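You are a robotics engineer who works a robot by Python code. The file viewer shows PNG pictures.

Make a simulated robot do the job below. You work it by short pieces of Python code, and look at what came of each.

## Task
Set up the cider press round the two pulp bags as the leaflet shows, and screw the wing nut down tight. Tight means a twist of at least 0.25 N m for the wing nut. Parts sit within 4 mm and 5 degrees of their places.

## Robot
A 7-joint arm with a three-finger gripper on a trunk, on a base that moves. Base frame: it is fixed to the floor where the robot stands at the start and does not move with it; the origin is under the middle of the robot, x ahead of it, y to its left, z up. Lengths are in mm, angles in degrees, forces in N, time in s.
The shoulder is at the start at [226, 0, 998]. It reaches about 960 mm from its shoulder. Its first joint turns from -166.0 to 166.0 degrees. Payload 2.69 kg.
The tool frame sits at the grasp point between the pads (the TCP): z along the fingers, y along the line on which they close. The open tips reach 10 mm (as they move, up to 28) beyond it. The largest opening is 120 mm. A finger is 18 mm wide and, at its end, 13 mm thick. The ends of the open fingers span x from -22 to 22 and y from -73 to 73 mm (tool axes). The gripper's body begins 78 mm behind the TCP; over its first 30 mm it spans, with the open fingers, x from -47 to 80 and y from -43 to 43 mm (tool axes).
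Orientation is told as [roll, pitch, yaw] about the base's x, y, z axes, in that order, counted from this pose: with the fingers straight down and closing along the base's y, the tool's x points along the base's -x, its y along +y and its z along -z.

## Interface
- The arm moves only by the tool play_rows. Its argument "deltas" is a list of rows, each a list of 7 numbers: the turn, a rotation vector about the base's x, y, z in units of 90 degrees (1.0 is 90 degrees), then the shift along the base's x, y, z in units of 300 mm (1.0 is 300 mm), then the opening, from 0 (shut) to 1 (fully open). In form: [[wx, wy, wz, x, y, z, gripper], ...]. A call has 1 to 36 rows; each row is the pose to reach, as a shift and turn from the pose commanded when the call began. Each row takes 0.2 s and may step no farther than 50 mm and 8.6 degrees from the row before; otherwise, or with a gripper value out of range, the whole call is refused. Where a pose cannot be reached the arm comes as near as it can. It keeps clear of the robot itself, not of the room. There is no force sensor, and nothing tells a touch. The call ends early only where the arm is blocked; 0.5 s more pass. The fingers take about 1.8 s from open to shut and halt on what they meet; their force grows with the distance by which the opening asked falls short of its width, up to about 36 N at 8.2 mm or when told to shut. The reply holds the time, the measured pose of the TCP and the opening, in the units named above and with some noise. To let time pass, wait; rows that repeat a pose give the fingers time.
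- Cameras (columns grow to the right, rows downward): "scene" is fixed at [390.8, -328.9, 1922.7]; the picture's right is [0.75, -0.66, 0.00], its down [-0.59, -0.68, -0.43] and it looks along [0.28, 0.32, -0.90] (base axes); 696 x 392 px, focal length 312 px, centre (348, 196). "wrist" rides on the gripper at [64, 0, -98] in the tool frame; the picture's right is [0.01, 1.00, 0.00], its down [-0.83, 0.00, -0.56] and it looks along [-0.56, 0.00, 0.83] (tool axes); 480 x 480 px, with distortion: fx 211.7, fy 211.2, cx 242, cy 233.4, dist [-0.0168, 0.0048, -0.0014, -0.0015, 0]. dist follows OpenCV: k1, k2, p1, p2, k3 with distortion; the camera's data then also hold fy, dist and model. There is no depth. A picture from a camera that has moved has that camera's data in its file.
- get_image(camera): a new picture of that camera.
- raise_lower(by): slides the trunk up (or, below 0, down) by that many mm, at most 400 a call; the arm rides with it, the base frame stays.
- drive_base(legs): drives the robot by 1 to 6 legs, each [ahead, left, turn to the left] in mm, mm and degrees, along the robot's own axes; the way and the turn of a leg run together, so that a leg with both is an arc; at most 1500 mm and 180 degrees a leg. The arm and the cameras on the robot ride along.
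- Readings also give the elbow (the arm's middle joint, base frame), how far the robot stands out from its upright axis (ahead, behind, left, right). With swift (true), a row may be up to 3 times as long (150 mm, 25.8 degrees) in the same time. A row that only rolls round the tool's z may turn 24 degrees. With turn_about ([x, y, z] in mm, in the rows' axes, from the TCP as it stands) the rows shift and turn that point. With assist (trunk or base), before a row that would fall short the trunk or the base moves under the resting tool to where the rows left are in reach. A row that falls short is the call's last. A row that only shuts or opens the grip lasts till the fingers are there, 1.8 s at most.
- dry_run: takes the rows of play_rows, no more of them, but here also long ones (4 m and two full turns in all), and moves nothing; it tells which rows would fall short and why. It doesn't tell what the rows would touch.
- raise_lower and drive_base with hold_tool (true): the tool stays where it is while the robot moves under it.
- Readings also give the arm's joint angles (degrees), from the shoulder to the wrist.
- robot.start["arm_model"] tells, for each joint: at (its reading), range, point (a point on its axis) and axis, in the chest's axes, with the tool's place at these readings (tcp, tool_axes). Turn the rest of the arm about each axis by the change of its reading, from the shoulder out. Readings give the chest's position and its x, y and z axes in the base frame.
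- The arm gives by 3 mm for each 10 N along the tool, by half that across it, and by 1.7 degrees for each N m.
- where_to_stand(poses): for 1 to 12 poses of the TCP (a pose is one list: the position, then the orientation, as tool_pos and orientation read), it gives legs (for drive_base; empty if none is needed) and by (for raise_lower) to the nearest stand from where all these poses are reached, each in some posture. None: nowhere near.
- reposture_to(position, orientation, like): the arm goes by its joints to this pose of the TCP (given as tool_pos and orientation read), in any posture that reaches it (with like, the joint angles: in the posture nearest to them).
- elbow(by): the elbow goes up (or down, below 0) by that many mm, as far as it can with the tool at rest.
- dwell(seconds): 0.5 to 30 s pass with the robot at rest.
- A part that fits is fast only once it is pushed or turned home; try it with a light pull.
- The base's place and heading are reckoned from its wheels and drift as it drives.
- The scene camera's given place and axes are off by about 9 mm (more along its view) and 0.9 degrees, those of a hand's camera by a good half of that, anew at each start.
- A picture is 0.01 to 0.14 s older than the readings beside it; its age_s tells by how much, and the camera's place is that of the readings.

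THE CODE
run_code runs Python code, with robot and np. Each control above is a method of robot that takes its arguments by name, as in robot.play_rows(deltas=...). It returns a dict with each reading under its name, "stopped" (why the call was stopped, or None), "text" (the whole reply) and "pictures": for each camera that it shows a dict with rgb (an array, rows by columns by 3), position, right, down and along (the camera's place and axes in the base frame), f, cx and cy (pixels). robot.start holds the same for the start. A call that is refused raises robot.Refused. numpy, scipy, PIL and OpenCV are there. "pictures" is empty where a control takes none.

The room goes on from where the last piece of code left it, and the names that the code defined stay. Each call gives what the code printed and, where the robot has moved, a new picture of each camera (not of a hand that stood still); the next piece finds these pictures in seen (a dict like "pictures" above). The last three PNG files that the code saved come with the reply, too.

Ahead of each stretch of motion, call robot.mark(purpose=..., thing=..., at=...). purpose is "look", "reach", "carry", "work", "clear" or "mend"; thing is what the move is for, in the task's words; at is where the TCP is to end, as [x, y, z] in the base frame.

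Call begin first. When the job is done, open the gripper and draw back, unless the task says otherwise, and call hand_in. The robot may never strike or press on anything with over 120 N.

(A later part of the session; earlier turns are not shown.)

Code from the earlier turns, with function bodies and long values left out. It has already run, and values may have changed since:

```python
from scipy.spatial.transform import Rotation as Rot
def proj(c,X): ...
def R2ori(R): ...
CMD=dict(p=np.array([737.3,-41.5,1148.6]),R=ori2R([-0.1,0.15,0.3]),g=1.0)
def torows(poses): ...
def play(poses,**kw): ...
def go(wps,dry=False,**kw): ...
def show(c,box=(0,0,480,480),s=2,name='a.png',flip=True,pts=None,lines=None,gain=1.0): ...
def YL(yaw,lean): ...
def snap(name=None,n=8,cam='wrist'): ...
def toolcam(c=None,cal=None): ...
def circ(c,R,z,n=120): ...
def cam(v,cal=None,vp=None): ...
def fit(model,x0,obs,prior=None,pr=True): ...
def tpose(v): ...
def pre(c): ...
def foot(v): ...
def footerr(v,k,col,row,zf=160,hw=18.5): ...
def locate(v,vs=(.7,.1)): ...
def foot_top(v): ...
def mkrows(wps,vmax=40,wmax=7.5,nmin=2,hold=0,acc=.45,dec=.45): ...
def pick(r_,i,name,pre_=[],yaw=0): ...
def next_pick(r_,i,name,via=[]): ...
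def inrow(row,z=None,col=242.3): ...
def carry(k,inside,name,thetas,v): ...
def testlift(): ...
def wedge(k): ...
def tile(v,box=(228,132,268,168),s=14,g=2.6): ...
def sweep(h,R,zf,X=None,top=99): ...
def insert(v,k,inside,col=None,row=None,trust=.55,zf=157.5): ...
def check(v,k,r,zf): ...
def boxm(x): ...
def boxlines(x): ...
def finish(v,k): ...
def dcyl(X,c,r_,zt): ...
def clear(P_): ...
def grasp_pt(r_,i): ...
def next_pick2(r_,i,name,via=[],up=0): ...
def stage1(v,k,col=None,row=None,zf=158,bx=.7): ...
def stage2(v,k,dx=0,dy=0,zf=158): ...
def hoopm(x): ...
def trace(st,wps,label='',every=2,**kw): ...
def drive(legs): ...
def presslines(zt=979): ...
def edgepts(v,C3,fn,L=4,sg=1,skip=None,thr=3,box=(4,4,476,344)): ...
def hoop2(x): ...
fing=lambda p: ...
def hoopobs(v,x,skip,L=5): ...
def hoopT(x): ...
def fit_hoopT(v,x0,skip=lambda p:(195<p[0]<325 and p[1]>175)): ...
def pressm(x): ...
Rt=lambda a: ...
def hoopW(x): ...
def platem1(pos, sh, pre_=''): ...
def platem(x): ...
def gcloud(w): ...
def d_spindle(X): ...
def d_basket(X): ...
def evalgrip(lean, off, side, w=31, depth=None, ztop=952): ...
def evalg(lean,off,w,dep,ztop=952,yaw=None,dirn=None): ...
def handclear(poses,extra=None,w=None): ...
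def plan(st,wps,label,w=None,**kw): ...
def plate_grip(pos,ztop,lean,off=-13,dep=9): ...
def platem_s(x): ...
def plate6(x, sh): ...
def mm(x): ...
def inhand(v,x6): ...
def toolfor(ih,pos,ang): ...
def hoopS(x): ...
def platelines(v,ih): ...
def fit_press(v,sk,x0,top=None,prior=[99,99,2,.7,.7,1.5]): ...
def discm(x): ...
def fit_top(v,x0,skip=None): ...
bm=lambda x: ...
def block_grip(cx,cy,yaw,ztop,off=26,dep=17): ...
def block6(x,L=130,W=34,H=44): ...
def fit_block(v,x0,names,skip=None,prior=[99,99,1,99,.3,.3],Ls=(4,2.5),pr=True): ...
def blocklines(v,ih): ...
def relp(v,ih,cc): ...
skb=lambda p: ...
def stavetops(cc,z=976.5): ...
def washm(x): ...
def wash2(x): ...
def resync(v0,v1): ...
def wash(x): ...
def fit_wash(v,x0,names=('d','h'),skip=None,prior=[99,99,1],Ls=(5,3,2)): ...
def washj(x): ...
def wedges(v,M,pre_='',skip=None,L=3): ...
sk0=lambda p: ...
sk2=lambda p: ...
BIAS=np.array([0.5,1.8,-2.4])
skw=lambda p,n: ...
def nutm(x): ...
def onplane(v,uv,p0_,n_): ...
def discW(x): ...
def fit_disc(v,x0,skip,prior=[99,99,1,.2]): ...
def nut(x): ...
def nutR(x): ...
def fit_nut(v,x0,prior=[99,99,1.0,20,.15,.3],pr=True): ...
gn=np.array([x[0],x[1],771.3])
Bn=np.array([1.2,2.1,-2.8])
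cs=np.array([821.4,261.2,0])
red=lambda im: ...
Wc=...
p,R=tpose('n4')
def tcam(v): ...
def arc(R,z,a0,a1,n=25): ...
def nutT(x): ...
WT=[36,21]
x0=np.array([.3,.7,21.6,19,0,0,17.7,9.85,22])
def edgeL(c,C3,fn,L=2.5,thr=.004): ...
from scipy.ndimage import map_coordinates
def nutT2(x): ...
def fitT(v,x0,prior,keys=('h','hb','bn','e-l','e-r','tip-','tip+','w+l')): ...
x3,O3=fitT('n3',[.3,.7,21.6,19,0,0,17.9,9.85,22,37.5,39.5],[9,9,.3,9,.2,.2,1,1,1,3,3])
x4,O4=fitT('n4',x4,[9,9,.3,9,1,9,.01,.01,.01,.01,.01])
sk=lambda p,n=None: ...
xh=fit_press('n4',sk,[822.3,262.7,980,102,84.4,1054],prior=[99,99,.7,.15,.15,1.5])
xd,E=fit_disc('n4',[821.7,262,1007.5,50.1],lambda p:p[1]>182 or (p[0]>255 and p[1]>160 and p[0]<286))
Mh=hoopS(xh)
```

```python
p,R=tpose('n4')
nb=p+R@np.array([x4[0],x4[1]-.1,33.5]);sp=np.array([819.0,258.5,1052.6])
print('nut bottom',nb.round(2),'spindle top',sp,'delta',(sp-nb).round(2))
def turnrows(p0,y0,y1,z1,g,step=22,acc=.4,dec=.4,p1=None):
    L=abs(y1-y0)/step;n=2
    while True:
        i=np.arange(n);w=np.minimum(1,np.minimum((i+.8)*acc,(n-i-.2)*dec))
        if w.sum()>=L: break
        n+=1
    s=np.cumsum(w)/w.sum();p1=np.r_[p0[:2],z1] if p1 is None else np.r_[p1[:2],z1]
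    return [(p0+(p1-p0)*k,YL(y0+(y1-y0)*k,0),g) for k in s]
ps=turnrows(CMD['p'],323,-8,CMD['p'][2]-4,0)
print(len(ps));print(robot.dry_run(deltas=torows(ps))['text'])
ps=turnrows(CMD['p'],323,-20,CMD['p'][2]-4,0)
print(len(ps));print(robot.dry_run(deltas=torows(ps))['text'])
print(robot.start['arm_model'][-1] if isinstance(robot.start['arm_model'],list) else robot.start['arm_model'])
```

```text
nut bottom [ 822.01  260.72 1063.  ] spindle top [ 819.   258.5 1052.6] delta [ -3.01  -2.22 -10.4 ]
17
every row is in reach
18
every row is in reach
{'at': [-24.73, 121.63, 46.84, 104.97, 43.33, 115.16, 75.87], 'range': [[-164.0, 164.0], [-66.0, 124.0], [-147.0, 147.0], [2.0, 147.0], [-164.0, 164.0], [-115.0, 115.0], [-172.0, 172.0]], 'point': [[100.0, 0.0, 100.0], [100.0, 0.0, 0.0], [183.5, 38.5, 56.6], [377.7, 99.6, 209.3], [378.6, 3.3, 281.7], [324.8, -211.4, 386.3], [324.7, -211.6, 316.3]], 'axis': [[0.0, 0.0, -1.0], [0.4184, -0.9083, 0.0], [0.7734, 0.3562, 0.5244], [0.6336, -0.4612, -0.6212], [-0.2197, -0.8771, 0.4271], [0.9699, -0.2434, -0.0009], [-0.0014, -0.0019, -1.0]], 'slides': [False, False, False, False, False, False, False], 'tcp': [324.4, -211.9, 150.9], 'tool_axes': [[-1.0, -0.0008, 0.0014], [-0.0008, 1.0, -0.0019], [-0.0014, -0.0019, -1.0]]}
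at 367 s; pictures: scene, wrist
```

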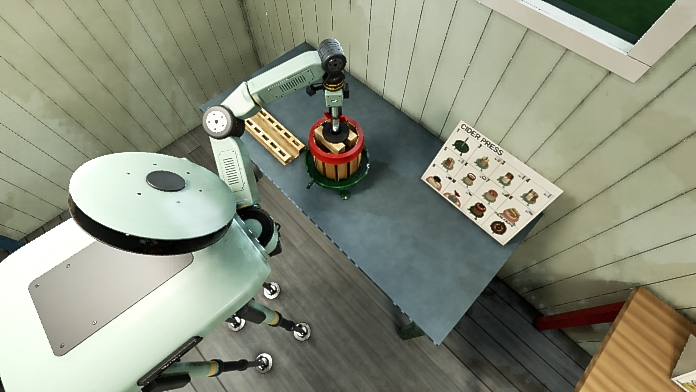

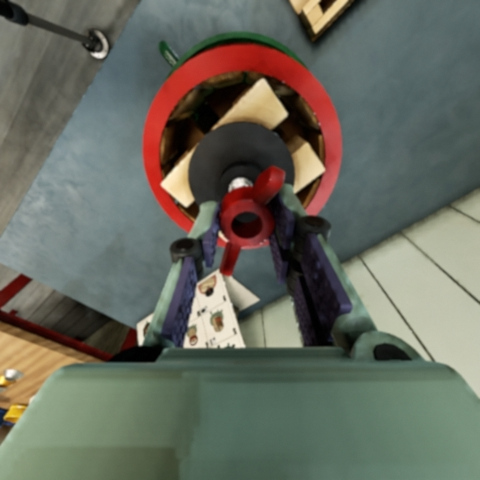

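```python
P0=CMD['p'].copy()
go([(P0+[-3.0,-2.2,-6],),(P0+[-3.0,-2.2,-13.9],)],vmax=5)
def pressT(v,x0=None,nx=None,pr=True):
    """spindle and nut in this view"""
    global xh,xd
    c=cam(v);p,R=tpose(v)
    sk=lambda q,n=None:(195<q[0]<305 and q[1]>160) or q[1]>200
    xh=fit_press(v,sk,[xh[0],xh[1],979.2,101.8,84.5,1054],prior=[99,99,1.5,.03,.03,1.5])
    s=xh[:2]-[.85,1.6]
    print('tool',p.round(1),R2ori(R).round(2),'tool-CMD',(p-CMD['p']).round(1),'spindle',s.round(2),'hoop z',xh[2].round(2),'TCP above hoop',(p[2]-xh[2]).round(2))
    return p,R,s
c=snap('n5')
p,R,s=pressT('n5')
x5,O5=fitT('n5',x4,[9,9,.5,9,1,9,.01,.01,.01,.01,.01])
print('nut centre world',(p+R@x5[:3]).round(2))
M=nutT2(x5)
show(tcam('n5'),(205,155,295,290),8,'a.png',flip=False,lines=[M[o[1]] for o in O5],gain=1.5)
show(cam('n5'),(130,30,360,290),4,'b.png',flip=False,gain=1.3)
```

```text
t 368.0 pos [820.1, 256.5, 1084.4] ori [0.4, -0.4, -37.6] w 34.9 q [-73.3, 117.5, 71.9, 89.5, 61.7, 105.7, -166.3] elb [492.8, 368.1, 1201.9] chestz 1027.3 stop None
  cmd [ 817.9  257.2 1085.5] [  0.   0. -37.] err [ 2.2 -0.7 -1.1]
fit [ 821.19  261.    978.01  101.76   84.55 1054.  ] sd [0.1 0.1 0.2 0.  0.  1.5] rms 0.67 max 2.2
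[70, 67]
tool [ 819.6  258.2 1083.1] [  0.38  -0.42 -37.55] tool-CMD [ 1.7  1.  -2.4] spindle [820.34 259.4 ] hoop z 978.01 TCP above hoop 105.07
fit [ 1.38  1.02 21.24 23.7  -0.78  0.77 18.17 10.16 21.92 36.88 40.37] sd [0.2 0.1 0.3 0.2 0.4 0.3 0.  0.  0.  0.  0. ] rms 0.37 max 1.0
nut centre world [ 819.37  259.85 1061.84]
at 368 s; pictures: scene, wrist, a.png, b.png
```

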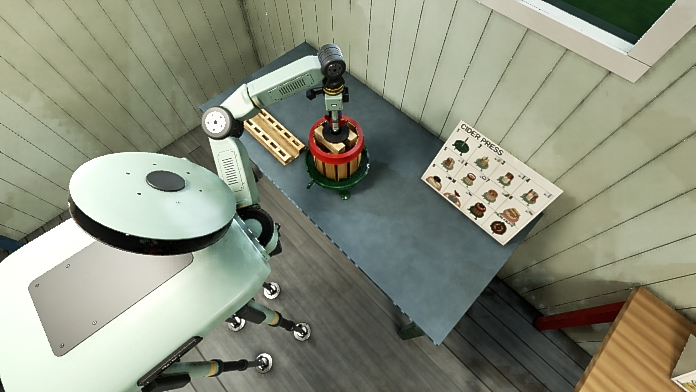

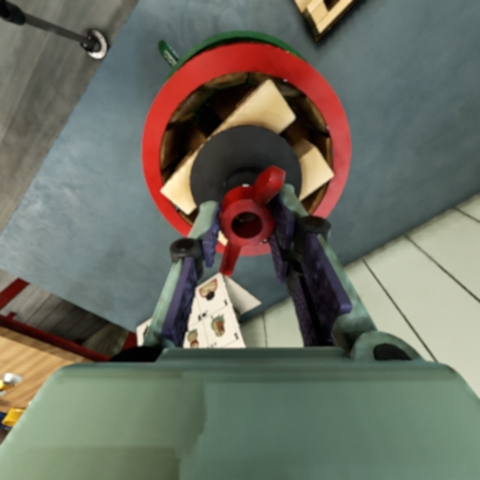

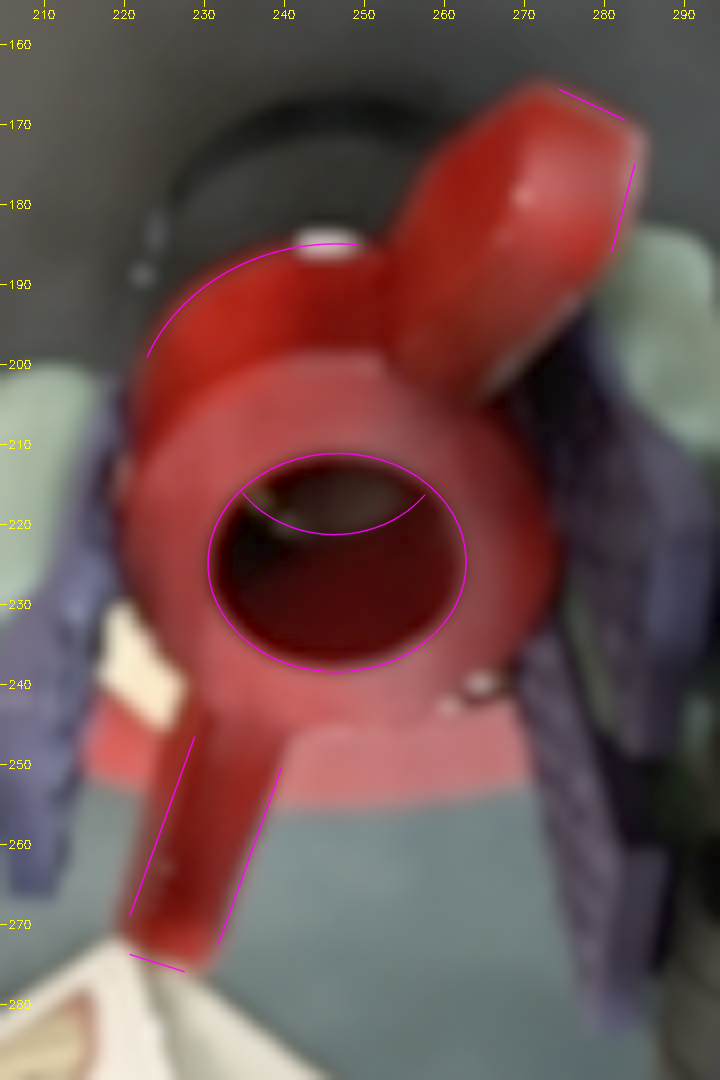

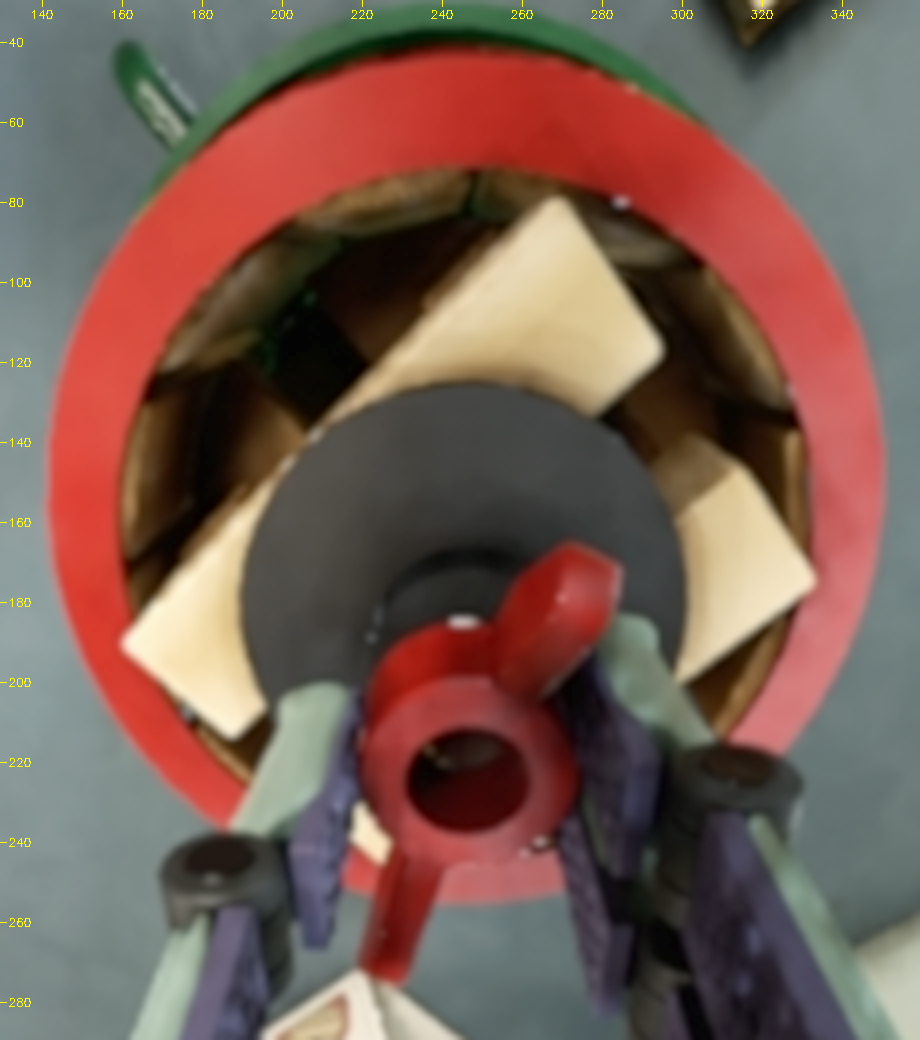

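```python
_=pressT('n4')
go([(CMD['p']+[.7,-.3,-3.5],)],vmax=3)
c=snap('n6')
p,R,s=pressT('n6')
x6,O6=fitT('n6',x4,[9,9,.5,9,1,9,.01,.01,.01,.01,.01])
print('nut centre world',(p+R@x6[:3]).round(2))
M=nutT2(x6)
show(tcam('n6'),(205,155,295,290),8,'a.png',flip=False,lines=[M[o[1]] for o in O6],gain=1.5)
```

```text
fit [ 819.95  260.1   978.49  101.76   84.54 1054.  ] sd [0.1 0.1 0.2 0.  0.  1.5] rms 0.58 max 2.2
[71, 72]
tool [ 822.1  259.7 1096.5] [  0.2   -0.35 -37.45] tool-CMD [ 4.2  2.5 11. ] spindle [819.1 258.5] hoop z 978.49 TCP above hoop 118.01
t 368.8 pos [819.7, 256.4, 1080.8] ori [0.3, -0.4, -37.7] w 34.9 q [-73.3, 117.3, 72.2, 89.8, 61.8, 105.4, -166.4] elb [491.6, 366.8, 1202.6] chestz 1027.3 stop None
  cmd [ 818.6  256.9 1082. ] [  0.   0. -37.] err [ 1.1 -0.5 -1.2]
fit [ 820.87  259.77  978.66  101.74   84.58 1054.  ] sd [0.1 0.1 0.2 0.  0.  1.5] rms 0.63 max 1.9
[70, 67]
tool [ 819.5  257.1 1080.5] [  0.33  -0.32 -37.51] tool-CMD [ 0.9  0.2 -1.5] spindle [820.02 258.17] hoop z 978.66 TCP above hoop 101.82
fit [ 0.68  0.79 21.85 24.31  0.45 -1.03 18.17 10.17 21.92 36.88 40.37] sd [0.2 0.1 0.3 0.2 0.4 0.3 0.  0.  0.  0.  0. ] rms 0.37 max 1.1
nut centre world [ 819.6   258.13 1058.63]
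at 369 s; pictures: scene, wrist, a.png
```

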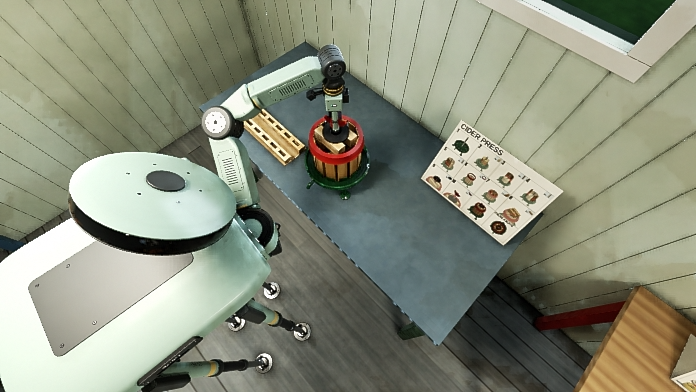

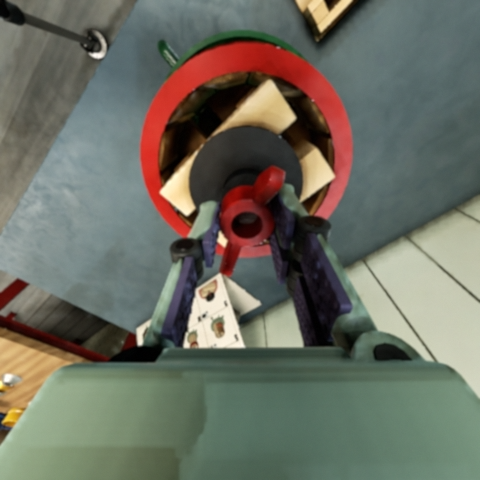

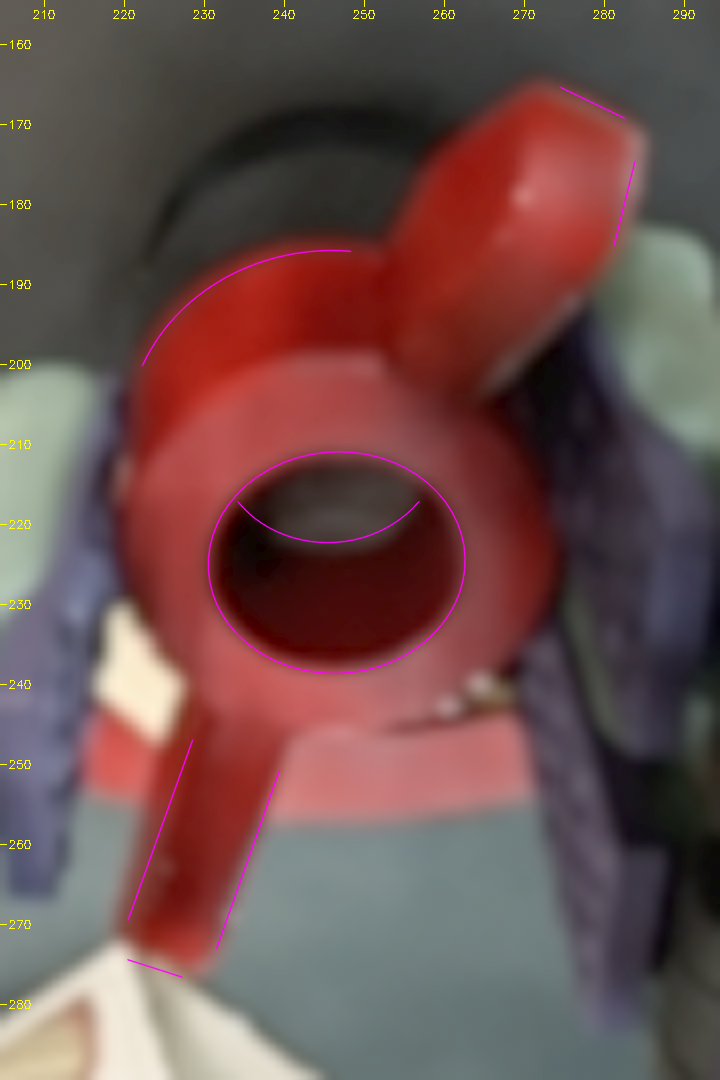

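```python
go([(CMD['p']+[.2,0,-3.5],)],vmax=3)
c=snap('n7')
p,R,s=pressT('n7')
KEYS=('h','bn','e-l','e-r','tip-','tip+','w+l')
x7,O7=fitT('n7',x4,[9,9,.5,9,1,1,.01,.01,.01,.01,.01],keys=KEYS)
print('nut centre world',(p+R@x7[:3]).round(2))
M=nutT2(x7)
show(tcam('n7'),(205,155,295,290),8,'a.png',flip=False,lines=[M[o[1]] for o in O7],gain=1.5)
```

```text
t 369.6 pos [820.6, 257.1, 1076.6] ori [0.3, -0.4, -37.7] w 34.9 q [-73.4, 117.0, 72.4, 90.1, 62.0, 105.1, -166.5] elb [492.7, 368.2, 1200.0] chestz 1027.3 stop None
  cmd [ 818.8  256.9 1078.5] [  0.   0. -37.] err [ 1.8  0.2 -1.9]
fit [ 819.95  259.45  978.24  101.73   84.59 1054.  ] sd [0.1 0.1 0.2 0.  0.  1.5] rms 0.55 max 1.3
[67, 65]
tool [ 819.   256.9 1076.9] [  0.35  -0.34 -37.52] tool-CMD [ 0.2 -0.  -1.6] spindle [819.1  257.85] hoop z 978.24 TCP above hoop 98.66
fit [ 0.91  0.84 21.71 24.01  0.21 -0.47 18.17 10.16 21.92 36.88 40.37] sd [0.2 0.1 0.3 0.2 0.4 0.3 0.  0.  0.  0.  0. ] rms 0.31 max 1.1
nut centre world [ 819.    258.1  1055.19]
at 370 s; pictures: scene, wrist, a.png
```

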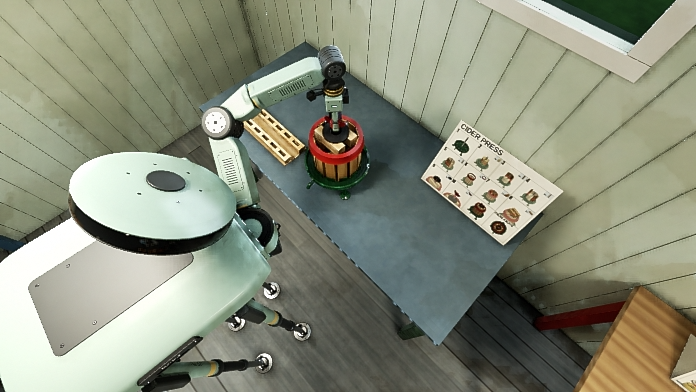

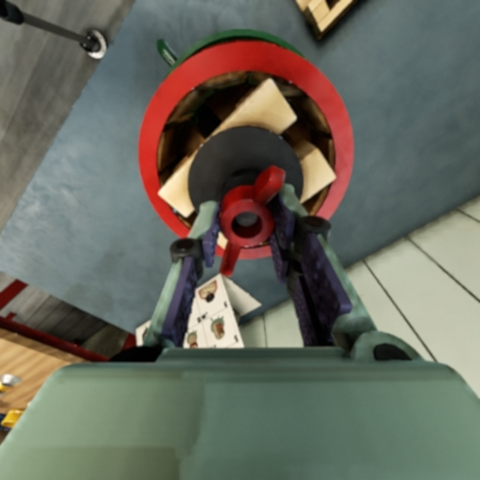

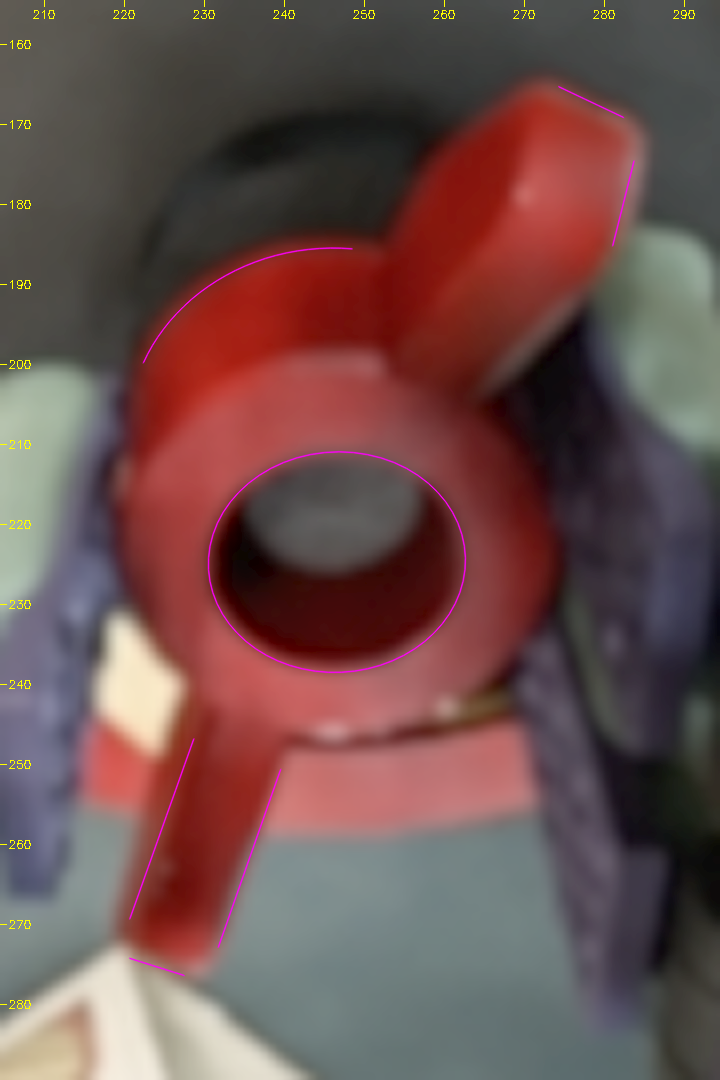

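```python
go([(CMD['p']+[0,0,-5],)],vmax=3)
c=snap('n8')
p,R,s=pressT('n8')
x8,O8=fitT('n8',x4,[9,9,.5,9,1,1,.01,.01,.01,.01,.01],keys=KEYS)
print('nut centre world',(p+R@x8[:3]).round(2))
M=nutT2(x8)
show(tcam('n8'),(205,155,295,290),8,'a.png',flip=False,lines=[M[o[1]] for o in O8],gain=1.5)
```

```text
t 370.6 pos [820.6, 257.1, 1076.5] ori [0.4, -0.4, -37.7] w 34.9 q [-73.3, 117.0, 72.4, 90.2, 62.1, 105.0, -166.5] elb [492.7, 368.2, 1200.0] chestz 1027.6 stop None
  cmd [ 818.8  256.9 1073.5] [  0.   0. -37.] err [1.8 0.2 3. ]
fit [ 821.74  259.87  977.59  101.73   84.59 1054.  ] sd [0.1 0.1 0.2 0.  0.  1.5] rms 0.54 max 1.6
[67, 65]
tool [ 820.5  257.5 1076.2] [  0.42  -0.52 -37.52] tool-CMD [1.7 0.6 2.7] spindle [820.89 258.27] hoop z 977.59 TCP above hoop 98.61
fit [ 0.92  0.86 21.64 24.06  0.32 -0.56 18.17 10.16 21.92 36.88 40.37] sd [0.2 0.1 0.3 0.2 0.5 0.3 0.  0.  0.  0.  0. ] rms 0.33 max 1.0
nut centre world [ 820.58  258.7  1054.56]
at 371 s; pictures: scene, wrist, a.png
```

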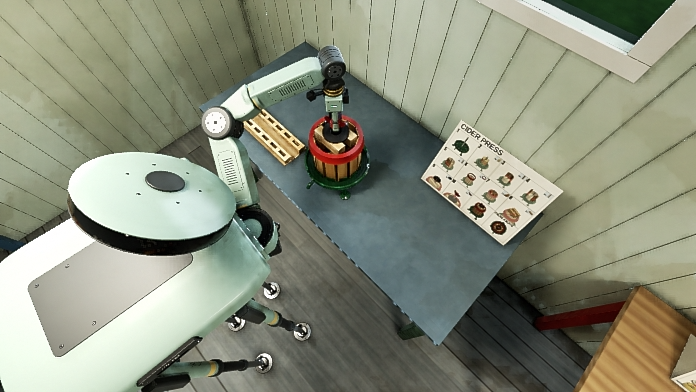

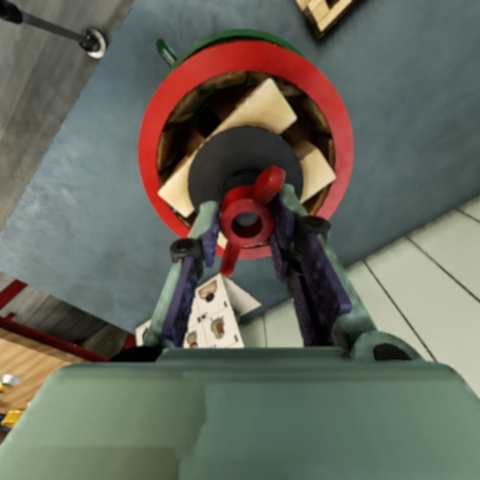

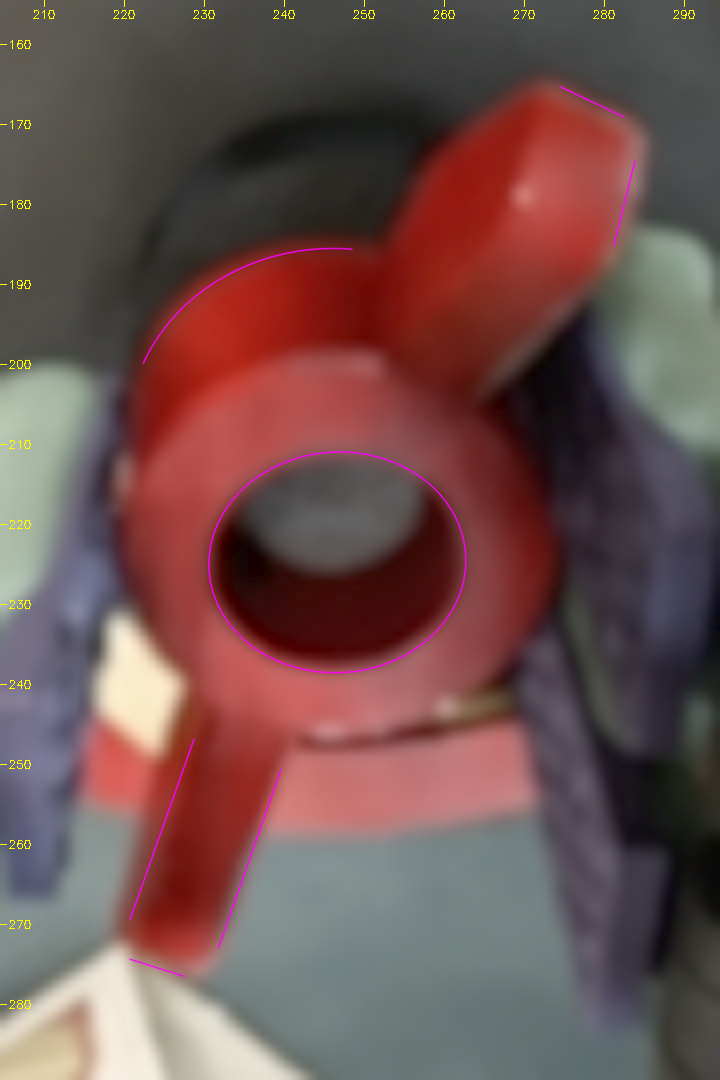

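```python
robot.mark(purpose='work',thing='wing nut',at=[820,258,1073])
OFF=np.array([.6,.5,0.])
AX=CMD['p']+CMD['R']@OFF   # commanded place of the nut's axis
def stroke(y0,y1,z1,g=0,step=20,acc=.35,dec=.35,off=None):
    off=OFF if off is None else off
    ps=turnrows(CMD['p'],y0,y1,z1,g,step,acc,dec)
    return [(np.r_[(AX-R@off)[:2],p[2]],R,g_) for p,R,g_ in ps]
YAW=323
play(stroke(323,-9,1073.0,step=18));YAW=-9
c=snap('n9')
p,R,s=pressT('n9')
x9,O9=fitT('n9',x4,[9,9,.5,9,1,1,.01,.01,.01,.01,.01],keys=KEYS)
print('nut centre world',(p+R@x9[:3]).round(2))
M=nutT2(x9)
show(tcam('n9'),(205,155,295,290),8,'a.png',flip=False,lines=[M[o[1]] for o in O9],gain=1.5)
Mh=hoopS(xh)
show(cam('n9'),(120,20,380,290),4,'b.png',flip=False,lines=[Mh['o'],Mh['i']])
```

```text
t 375.2 pos [822.0, 254.7, 1073.3] ori [0.3, -0.5, -9.5] w 34.9 q [-70.6, 110.0, 66.5, 90.6, 68.6, 111.4, 162.1] elb [514.7, 377.5, 1165.1] chestz 1027.1 stop None
  cmd [ 819.1  257.1 1073. ] [ 0.  0. -9.] err [ 2.9 -2.4  0.3]
fit [ 820.73  259.11  979.75  101.76   84.54 1054.  ] sd [0.1 0.1 0.2 0.  0.  1.5] rms 0.73 max 2.2
[67, 69]
tool [ 820.1  256.6 1074.3] [ 0.38 -0.5  -9.41] tool-CMD [ 0.9 -0.4  1.3] spindle [819.88 257.51] hoop z 979.75 TCP above hoop 94.53
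fit [ 0.95  0.96 21.55 24.07 -0.35 -0.15 18.17 10.17 21.92 36.88 40.37] sd [0.2 0.1 0.3 0.2 0.4 0.3 0.  0.  0.  0.  0. ] rms 0.29 max 0.9
nut centre world [ 819.48  257.84 1052.74]
at 375 s; pictures: scene, wrist, a.png, b.png
```

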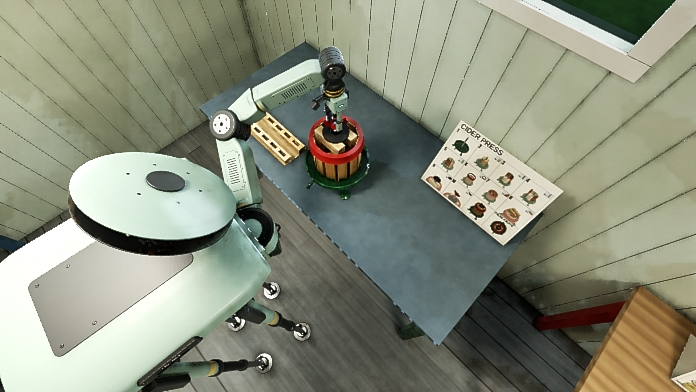

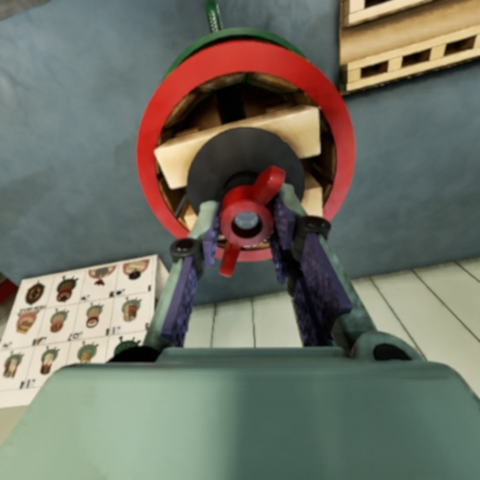

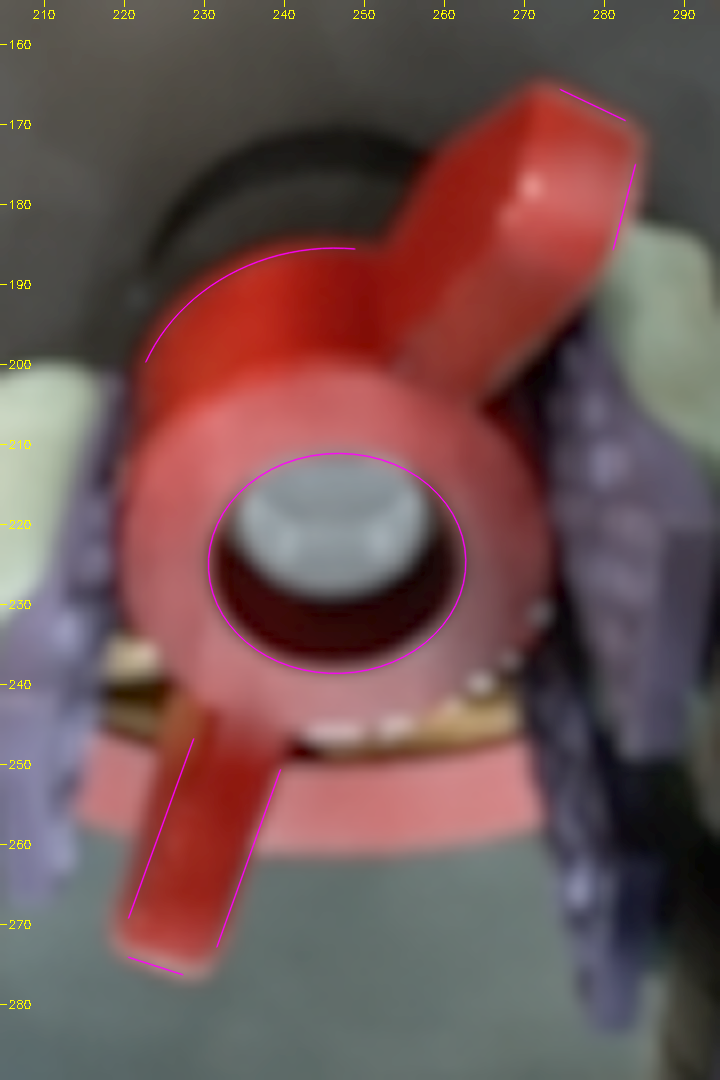

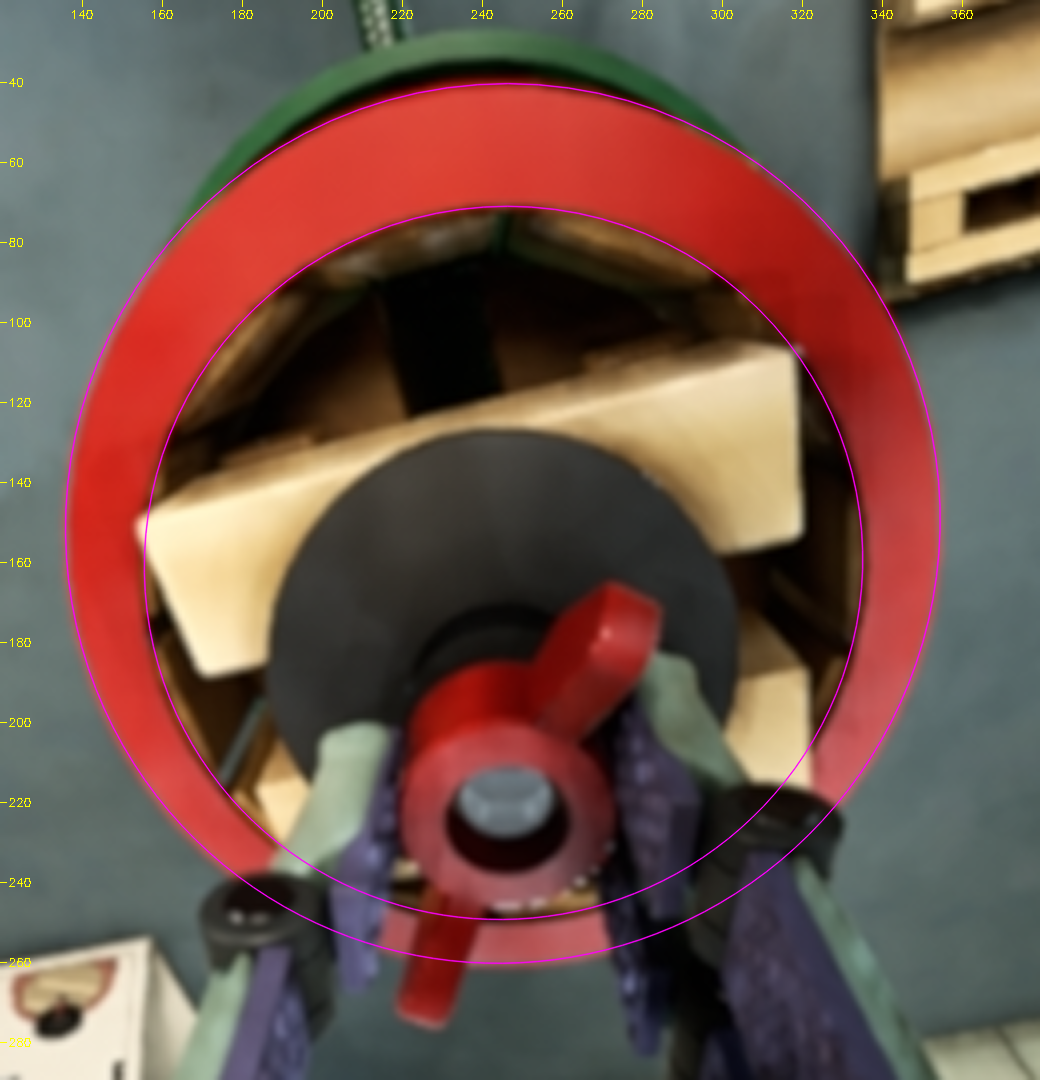

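```python
def regrip(y0,y1,z,lead1,gopen=.79,step=22):
    p0=np.r_[AX[:2],z];R_=CMD['R']
    ps=[(CMD['p'].copy(),R_,gopen)]
    tr=turnrows(CMD['p'],y0,y1,z,gopen,step,.4,.35)
    n=len(tr);out=[]
    ys=[y0]+[None]*n
    L=np.cumsum([0]+[np.degrees(Rot.from_matrix(b[1]@a[1].T).magnitude()) for a,b in zip(ps+tr[:-1],tr)])
    for i,(p,R,g) in enumerate(tr):
        lead=lead1-(L[-1]-L[max(i-1,0)])   # wing offset while this row's grip order acts
        need=2*(40.5*abs(np.sin(np.radians(lead)))+4*abs(np.cos(np.radians(lead))))+16
        gg=gopen if lead<-75 else min(gopen,max(need,58)/120)
        out.append((np.r_[(AX-R@OFF)[:2],p[2]],R,gg))
    return ps+out+[(out[-1][0],out[-1][1],0.0)]
ps=regrip(-9,323,1075.0,-3.6)
print([round(p[2],2) for p in ps])
play(ps);YAW=323
c=snap('n10')
p,R,s=pressT('n10')
x10=x4.copy();x10[3]=-3.6
x10,O10=fitT('n10',x10,[9,9,1,9,1,1,.01,.01,.01,.01,.01],keys=('h','e-l','e-r','tip-','tip+','w+l','w+r'))
print('nut centre world',(p+R@x10[:3]).round(2))
M=nutT2(x10)
show(tcam('n10'),(195,150,305,290),7,'a.png',flip=False,lines=[M[o[1]] for o in O10],gain=1.5)
```

```text
[0.79, 0.79, 0.79, 0.79, 0.79, 0.79, 0.79, 0.79, 0.79, 0.79, 0.79, 0.79, 0.79, 0.79, 0.79, 0.79, np.float64(0.77), np.float64(0.64), 0.48, 0.0]
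t 381.1 pos [820.0, 257.1, 1073.6] ori [0.4, -0.3, -37.2] w 34.6 q [-73.6, 117.2, 73.1, 90.7, 61.9, 104.2, -166.8] elb [494.0, 368.5, 1203.1] chestz 1028.1 stop None
  cmd [ 818.8  256.9 1075. ] [  0.   0. -37.] err [ 1.2  0.2 -1.4]
fit [ 820.43  259.63  979.62  101.72   84.61 1054.  ] sd [0.1 0.1 0.2 0.  0.  1.5] rms 0.58 max 1.8
[68, 65]
tool [ 819.9  257.2 1073.7] [  0.36  -0.19 -37.06] tool-CMD [ 1.1  0.3 -1.3] spindle [819.58 258.03] hoop z 979.62 TCP above hoop 94.11
fit [ 1.16  0.34 21.14 -4.41  0.22  0.12 18.17 10.17 21.92 36.88 40.37] sd [0.4 0.1 0.5 0.1 0.6 0.6 0.  0.  0.  0.  0. ] rms 0.28 max 1.1
nut centre world [ 819.35  258.26 1052.59]
at 381 s; pictures: scene, wrist, a.png
```

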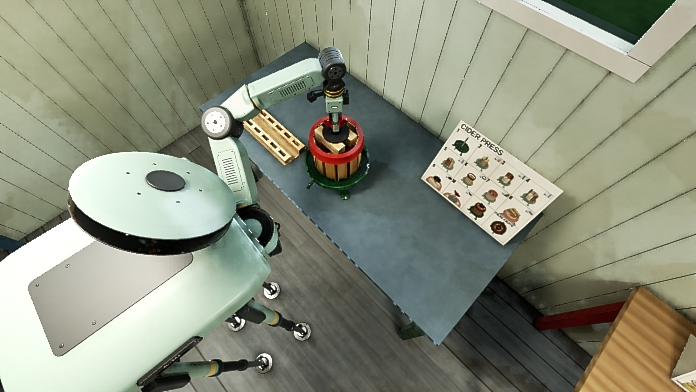

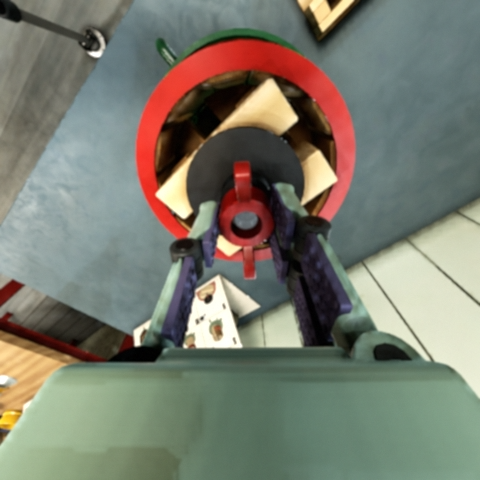

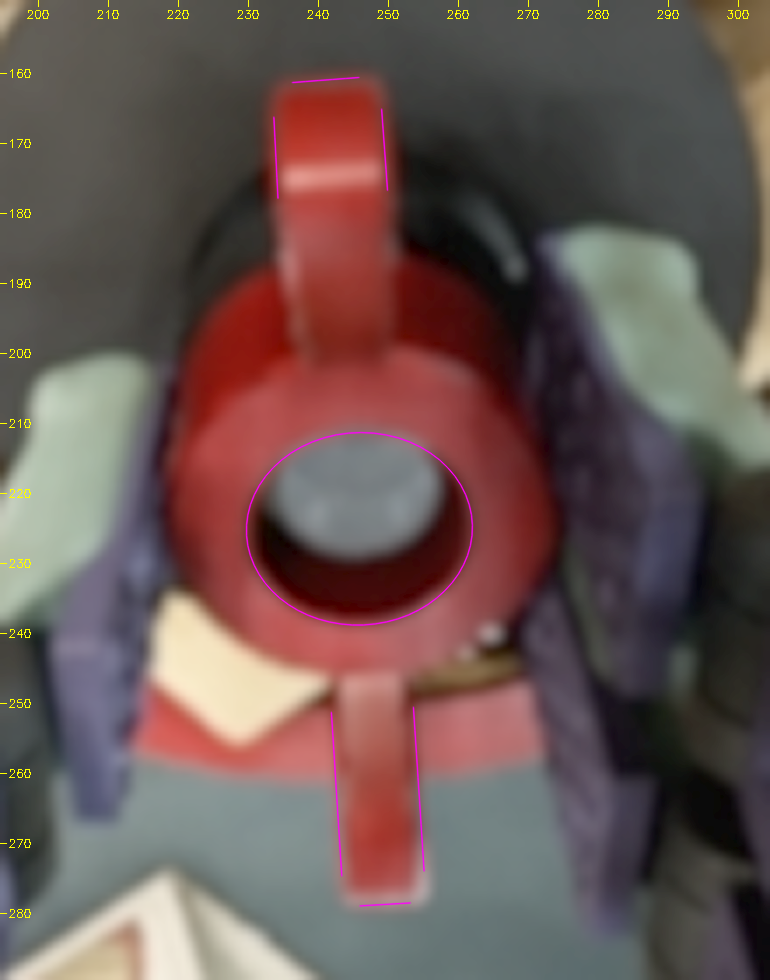

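```python
def look(nm,lead,keys=('h','e-l','e-r','tip-','tip+','w+l','w+r')):
    snap(nm);p,R,s=pressT(nm)
    x=x4.copy();x[3]=lead;x[2]=21.3;x[4:6]=0
    x,O=fitT(nm,x,[9,9,1,9,.5,.5,.01,.01,.01,.01,.01],keys=keys)
    w=p+R@x[:3];yaw=R2ori(R)[2]
    print('nut centre world',w.round(2),'nut bottom above hoop',(w[2]-11-xh[2]).round(2),'lead',x[3].round(1),'wing dir',((yaw-x[3])%180).round(1),'yaw',round(yaw,2))
    xd_,E=fit_disc(nm,[s[0]+.3,s[1]+.8,xh[2]+27.5,50.0],lambda q:q[1]>182 or (222<q[0]<290 and q[1]>155),prior=[.3,.3,9,.02])
    print('disc above hoop',(xd_[2]-xh[2]).round(2))
    M=nutT2(x)
    show(tcam(nm),(195,150,305,290),7,'a.png',flip=False,lines=[M[o[1]] for o in O],gain=1.5)
    return x
play(stroke(323,-14,1070.8,step=21))
play(regrip(-14,323,1071.2,-27.4));YAW=323
x11=look('n11',-27.4)
```

```text
t 385.3 pos [821.2, 257.8, 1068.6] ori [0.2, -0.5, -14.6] w 34.6 q [-70.9, 109.7, 67.1, 91.2, 68.6, 110.7, 167.1] elb [510.9, 382.2, 1162.2] chestz 1028.4 stop None
  cmd [ 819.1  257.  1070.8] [  0.   0. -14.] err [ 2.1  0.8 -2.2]
t 391.8 pos [820.8, 257.6, 1068.4] ori [0.7, -0.6, -37.3] w 35.2 q [-74.2, 117.4, 73.6, 91.7, 61.8, 103.0, -166.8] elb [491.2, 369.7, 1202.0] chestz 1029.0 stop None
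  cmd [ 818.8  256.9 1071.2] [  0.   0. -37.] err [ 2.   0.7 -2.8]
fit [ 820.13  259.46  978.57  101.71   84.63 1054.  ] sd [0.1 0.1 0.2 0.  0.  1.5] rms 0.57 max 2.3
[68, 64]
tool [ 819.1  257.1 1068.4] [  0.74  -0.63 -37.16] tool-CMD [ 0.3  0.2 -2.8] spindle [819.28 257.86] hoop z 978.57 TCP above hoop 89.85
fit [  1.45   0.49  20.32 -27.18  -0.54   2.35  18.17  10.15  21.92  36.88  40.38] sd [0.3 0.1 0.4 0.2 0.4 0.4 0.  0.  0.  0.  0. ] rms 0.39 max 1.1
nut centre world [ 818.53  258.44 1048.09] nut bottom above hoop 58.52 lead -27.2 wing dir 170.0 yaw -37.16
fit [ 819.53  258.69 1003.81   50.  ] sd [0.1 0.1 0.7 0. ] rms 0.34 max 1.1
disc above hoop 25.23
at 392 s; pictures: scene, wrist, a.png
```

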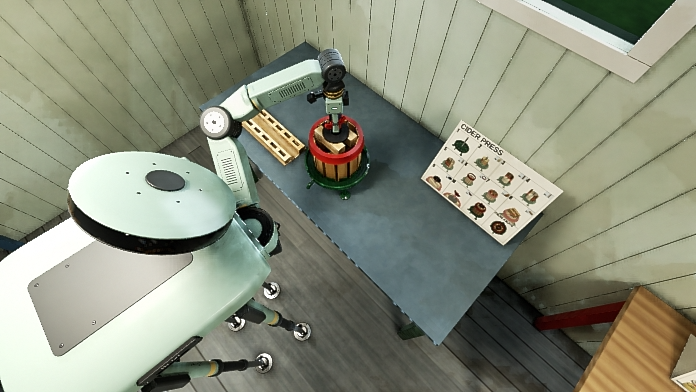

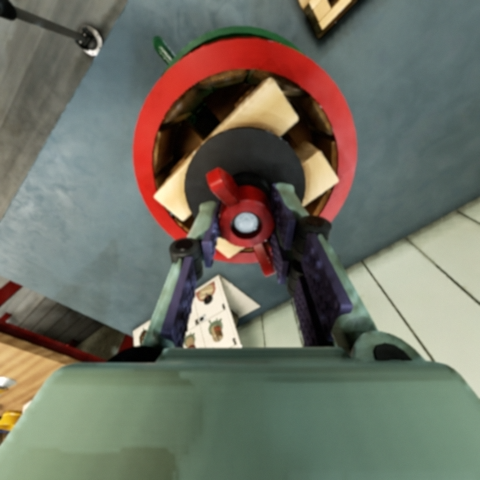

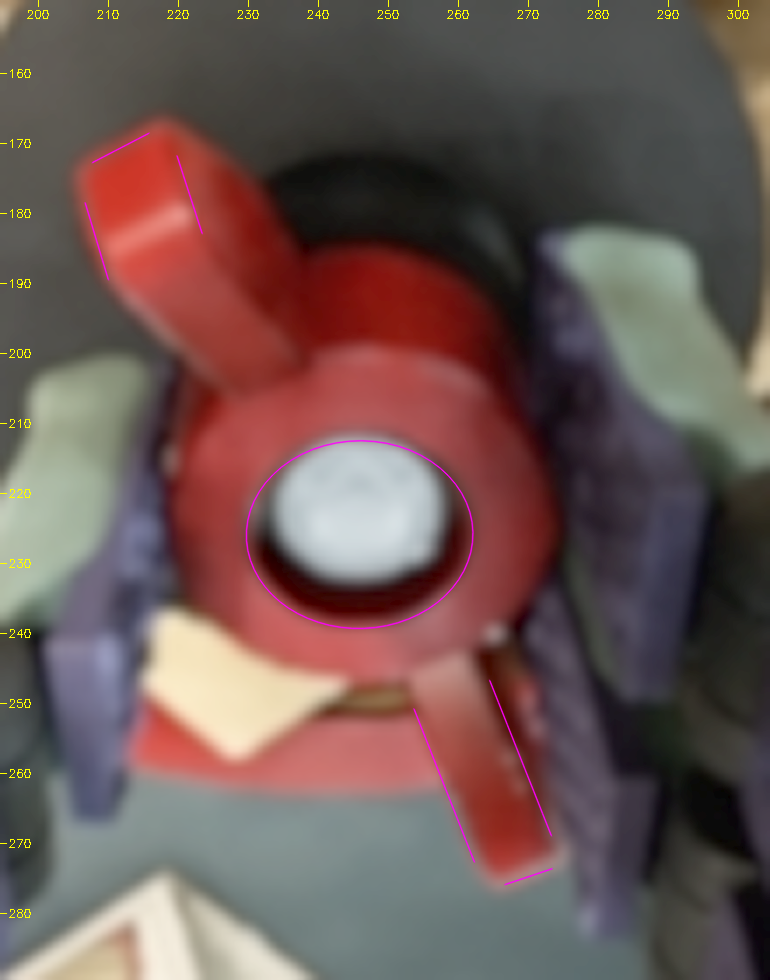

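```python
play(stroke(323,-14,1067.6,step=21))
play(regrip(-14,214,1068.3,20.8));YAW=214
x12=look('n12',20.8)
```

```text
t 396.0 pos [821.4, 257.7, 1065.0] ori [0.2, -0.4, -14.6] w 35.2 q [-70.1, 107.6, 65.4, 91.5, 70.5, 112.6, 166.2] elb [516.4, 380.3, 1147.7] chestz 1025.9 stop None
  cmd [ 819.1  257.  1067.6] [  0.   0. -14.] err [ 2.3  0.7 -2.6]
t 400.9 pos [818.8, 258.1, 1065.8] ori [0.4, -0.3, -146.4] w 34.7 q [-73.5, 116.0, 73.1, 90.9, 62.2, 104.6, -57.7] elb [489.6, 371.8, 1195.9] chestz 1027.3 stop None
  cmd [ 817.8  257.7 1068.3] [   0.    0. -146.] err [ 1.   0.4 -2.5]
fit [ 819.72  260.48  979.72  101.71   84.7  1054.  ] sd [0.1 0.1 0.2 0.  0.  1.5] rms 0.61 max 1.9
[68, 67]
tool [ 818.6  259.4 1067. ] [   0.4    -0.42 -146.38] tool-CMD [ 0.8  1.6 -1.3] spindle [818.87 258.88] hoop z 979.72 TCP above hoop 87.27
fit [ 1.25  0.65 21.94 22.45  1.3   0.56 18.17 10.16 21.92 36.88 40.37] sd [0.3 0.1 0.4 0.2 0.4 0.4 0.  0.  0.  0.  0. ] rms 0.32 max 0.7
nut centre world [ 819.98  259.3  1045.05] nut bottom above hoop 54.33 lead 22.5 wing dir 11.2 yaw -146.38
fit [ 819.99  259.48 1005.29   50.  ] sd [0.1 0.1 0.9 0. ] rms 0.75 max 2.0
disc above hoop 25.56
at 401 s; pictures: scene, wrist, a.png
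```

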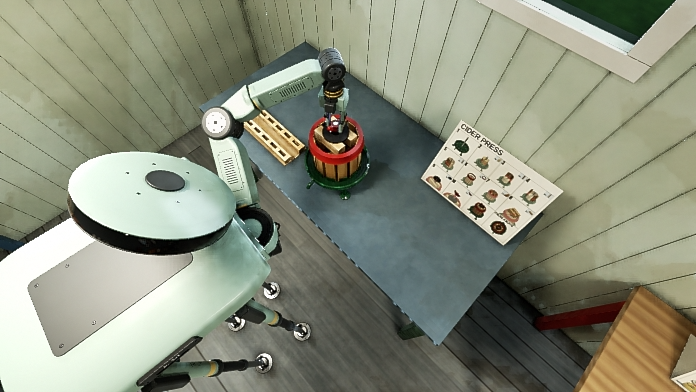

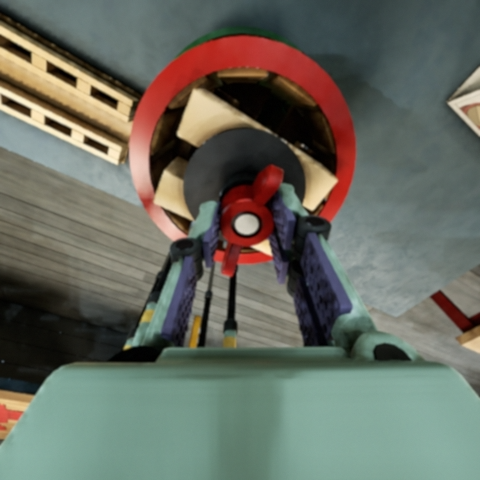

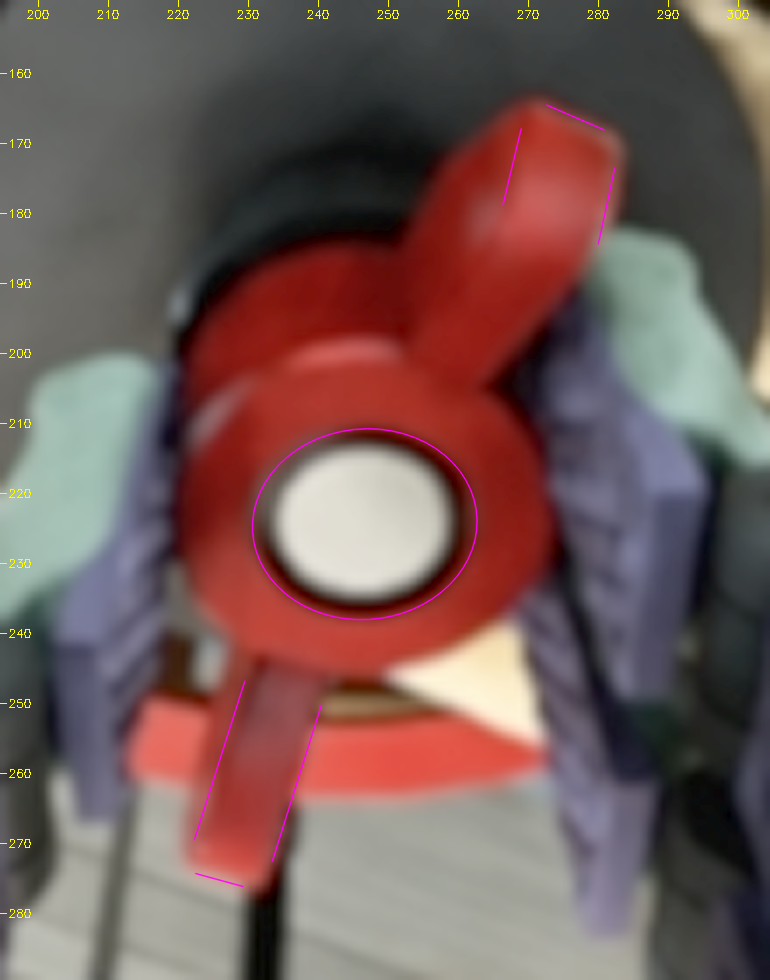

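```python
play(stroke(214,-14,1065.4,step=21))
play(regrip(-14,323,1065.7,-.5));YAW=323
x13=look('n13',-.5)
show(cam('n13'),(120,20,380,290),4,'b.png',flip=False,gain=1.3)
```

```text
t 404.0 pos [820.8, 256.1, 1064.0] ori [0.4, -0.5, -14.2] w 34.7 q [-69.9, 106.8, 64.9, 92.0, 71.3, 113.0, 165.5] elb [516.6, 381.3, 1148.1] chestz 1026.9 stop None
  cmd [ 819.1  257.  1065.4] [  0.   0. -14.] err [ 1.7 -0.9 -1.4]
t 410.4 pos [819.5, 256.6, 1063.3] ori [0.4, -0.3, -37.4] w 34.2 q [-74.1, 117.1, 74.2, 92.0, 61.9, 102.7, -166.8] elb [489.0, 367.3, 1201.9] chestz 1027.5 stop None
  cmd [ 818.8  256.9 1065.7] [  0.   0. -37.] err [ 0.7 -0.3 -2.4]
fit [ 821.02  259.25  978.43  101.7    84.67 1054.  ] sd [0.1 0.1 0.2 0.  0.  1.5] rms 0.54 max 1.7
[66, 65]
tool [ 820.1  257.4 1062.7] [  0.43  -0.29 -37.27] tool-CMD [ 1.3  0.5 -3. ] spindle [820.17 257.65] hoop z 978.43 TCP above hoop 84.31
fit [ 0.87  0.2  21.68 -0.49  0.17  0.3  18.17 10.16 21.92 36.88 40.37] sd [0.3 0.1 0.4 0.1 0.5 0.4 0.  0.  0.  0.  0. ] rms 0.28 max 0.7
nut centre world [ 819.72  258.19 1041.06] nut bottom above hoop 51.63 lead -0.5 wing dir 143.2 yaw -37.27
fit [ 820.4   258.61 1003.62   50.  ] sd [0.1 0.1 0.7 0. ] rms 0.44 max 1.9
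disc above hoop 25.19
at 410 s; pictures: scene, wrist, a.png, b.png
```

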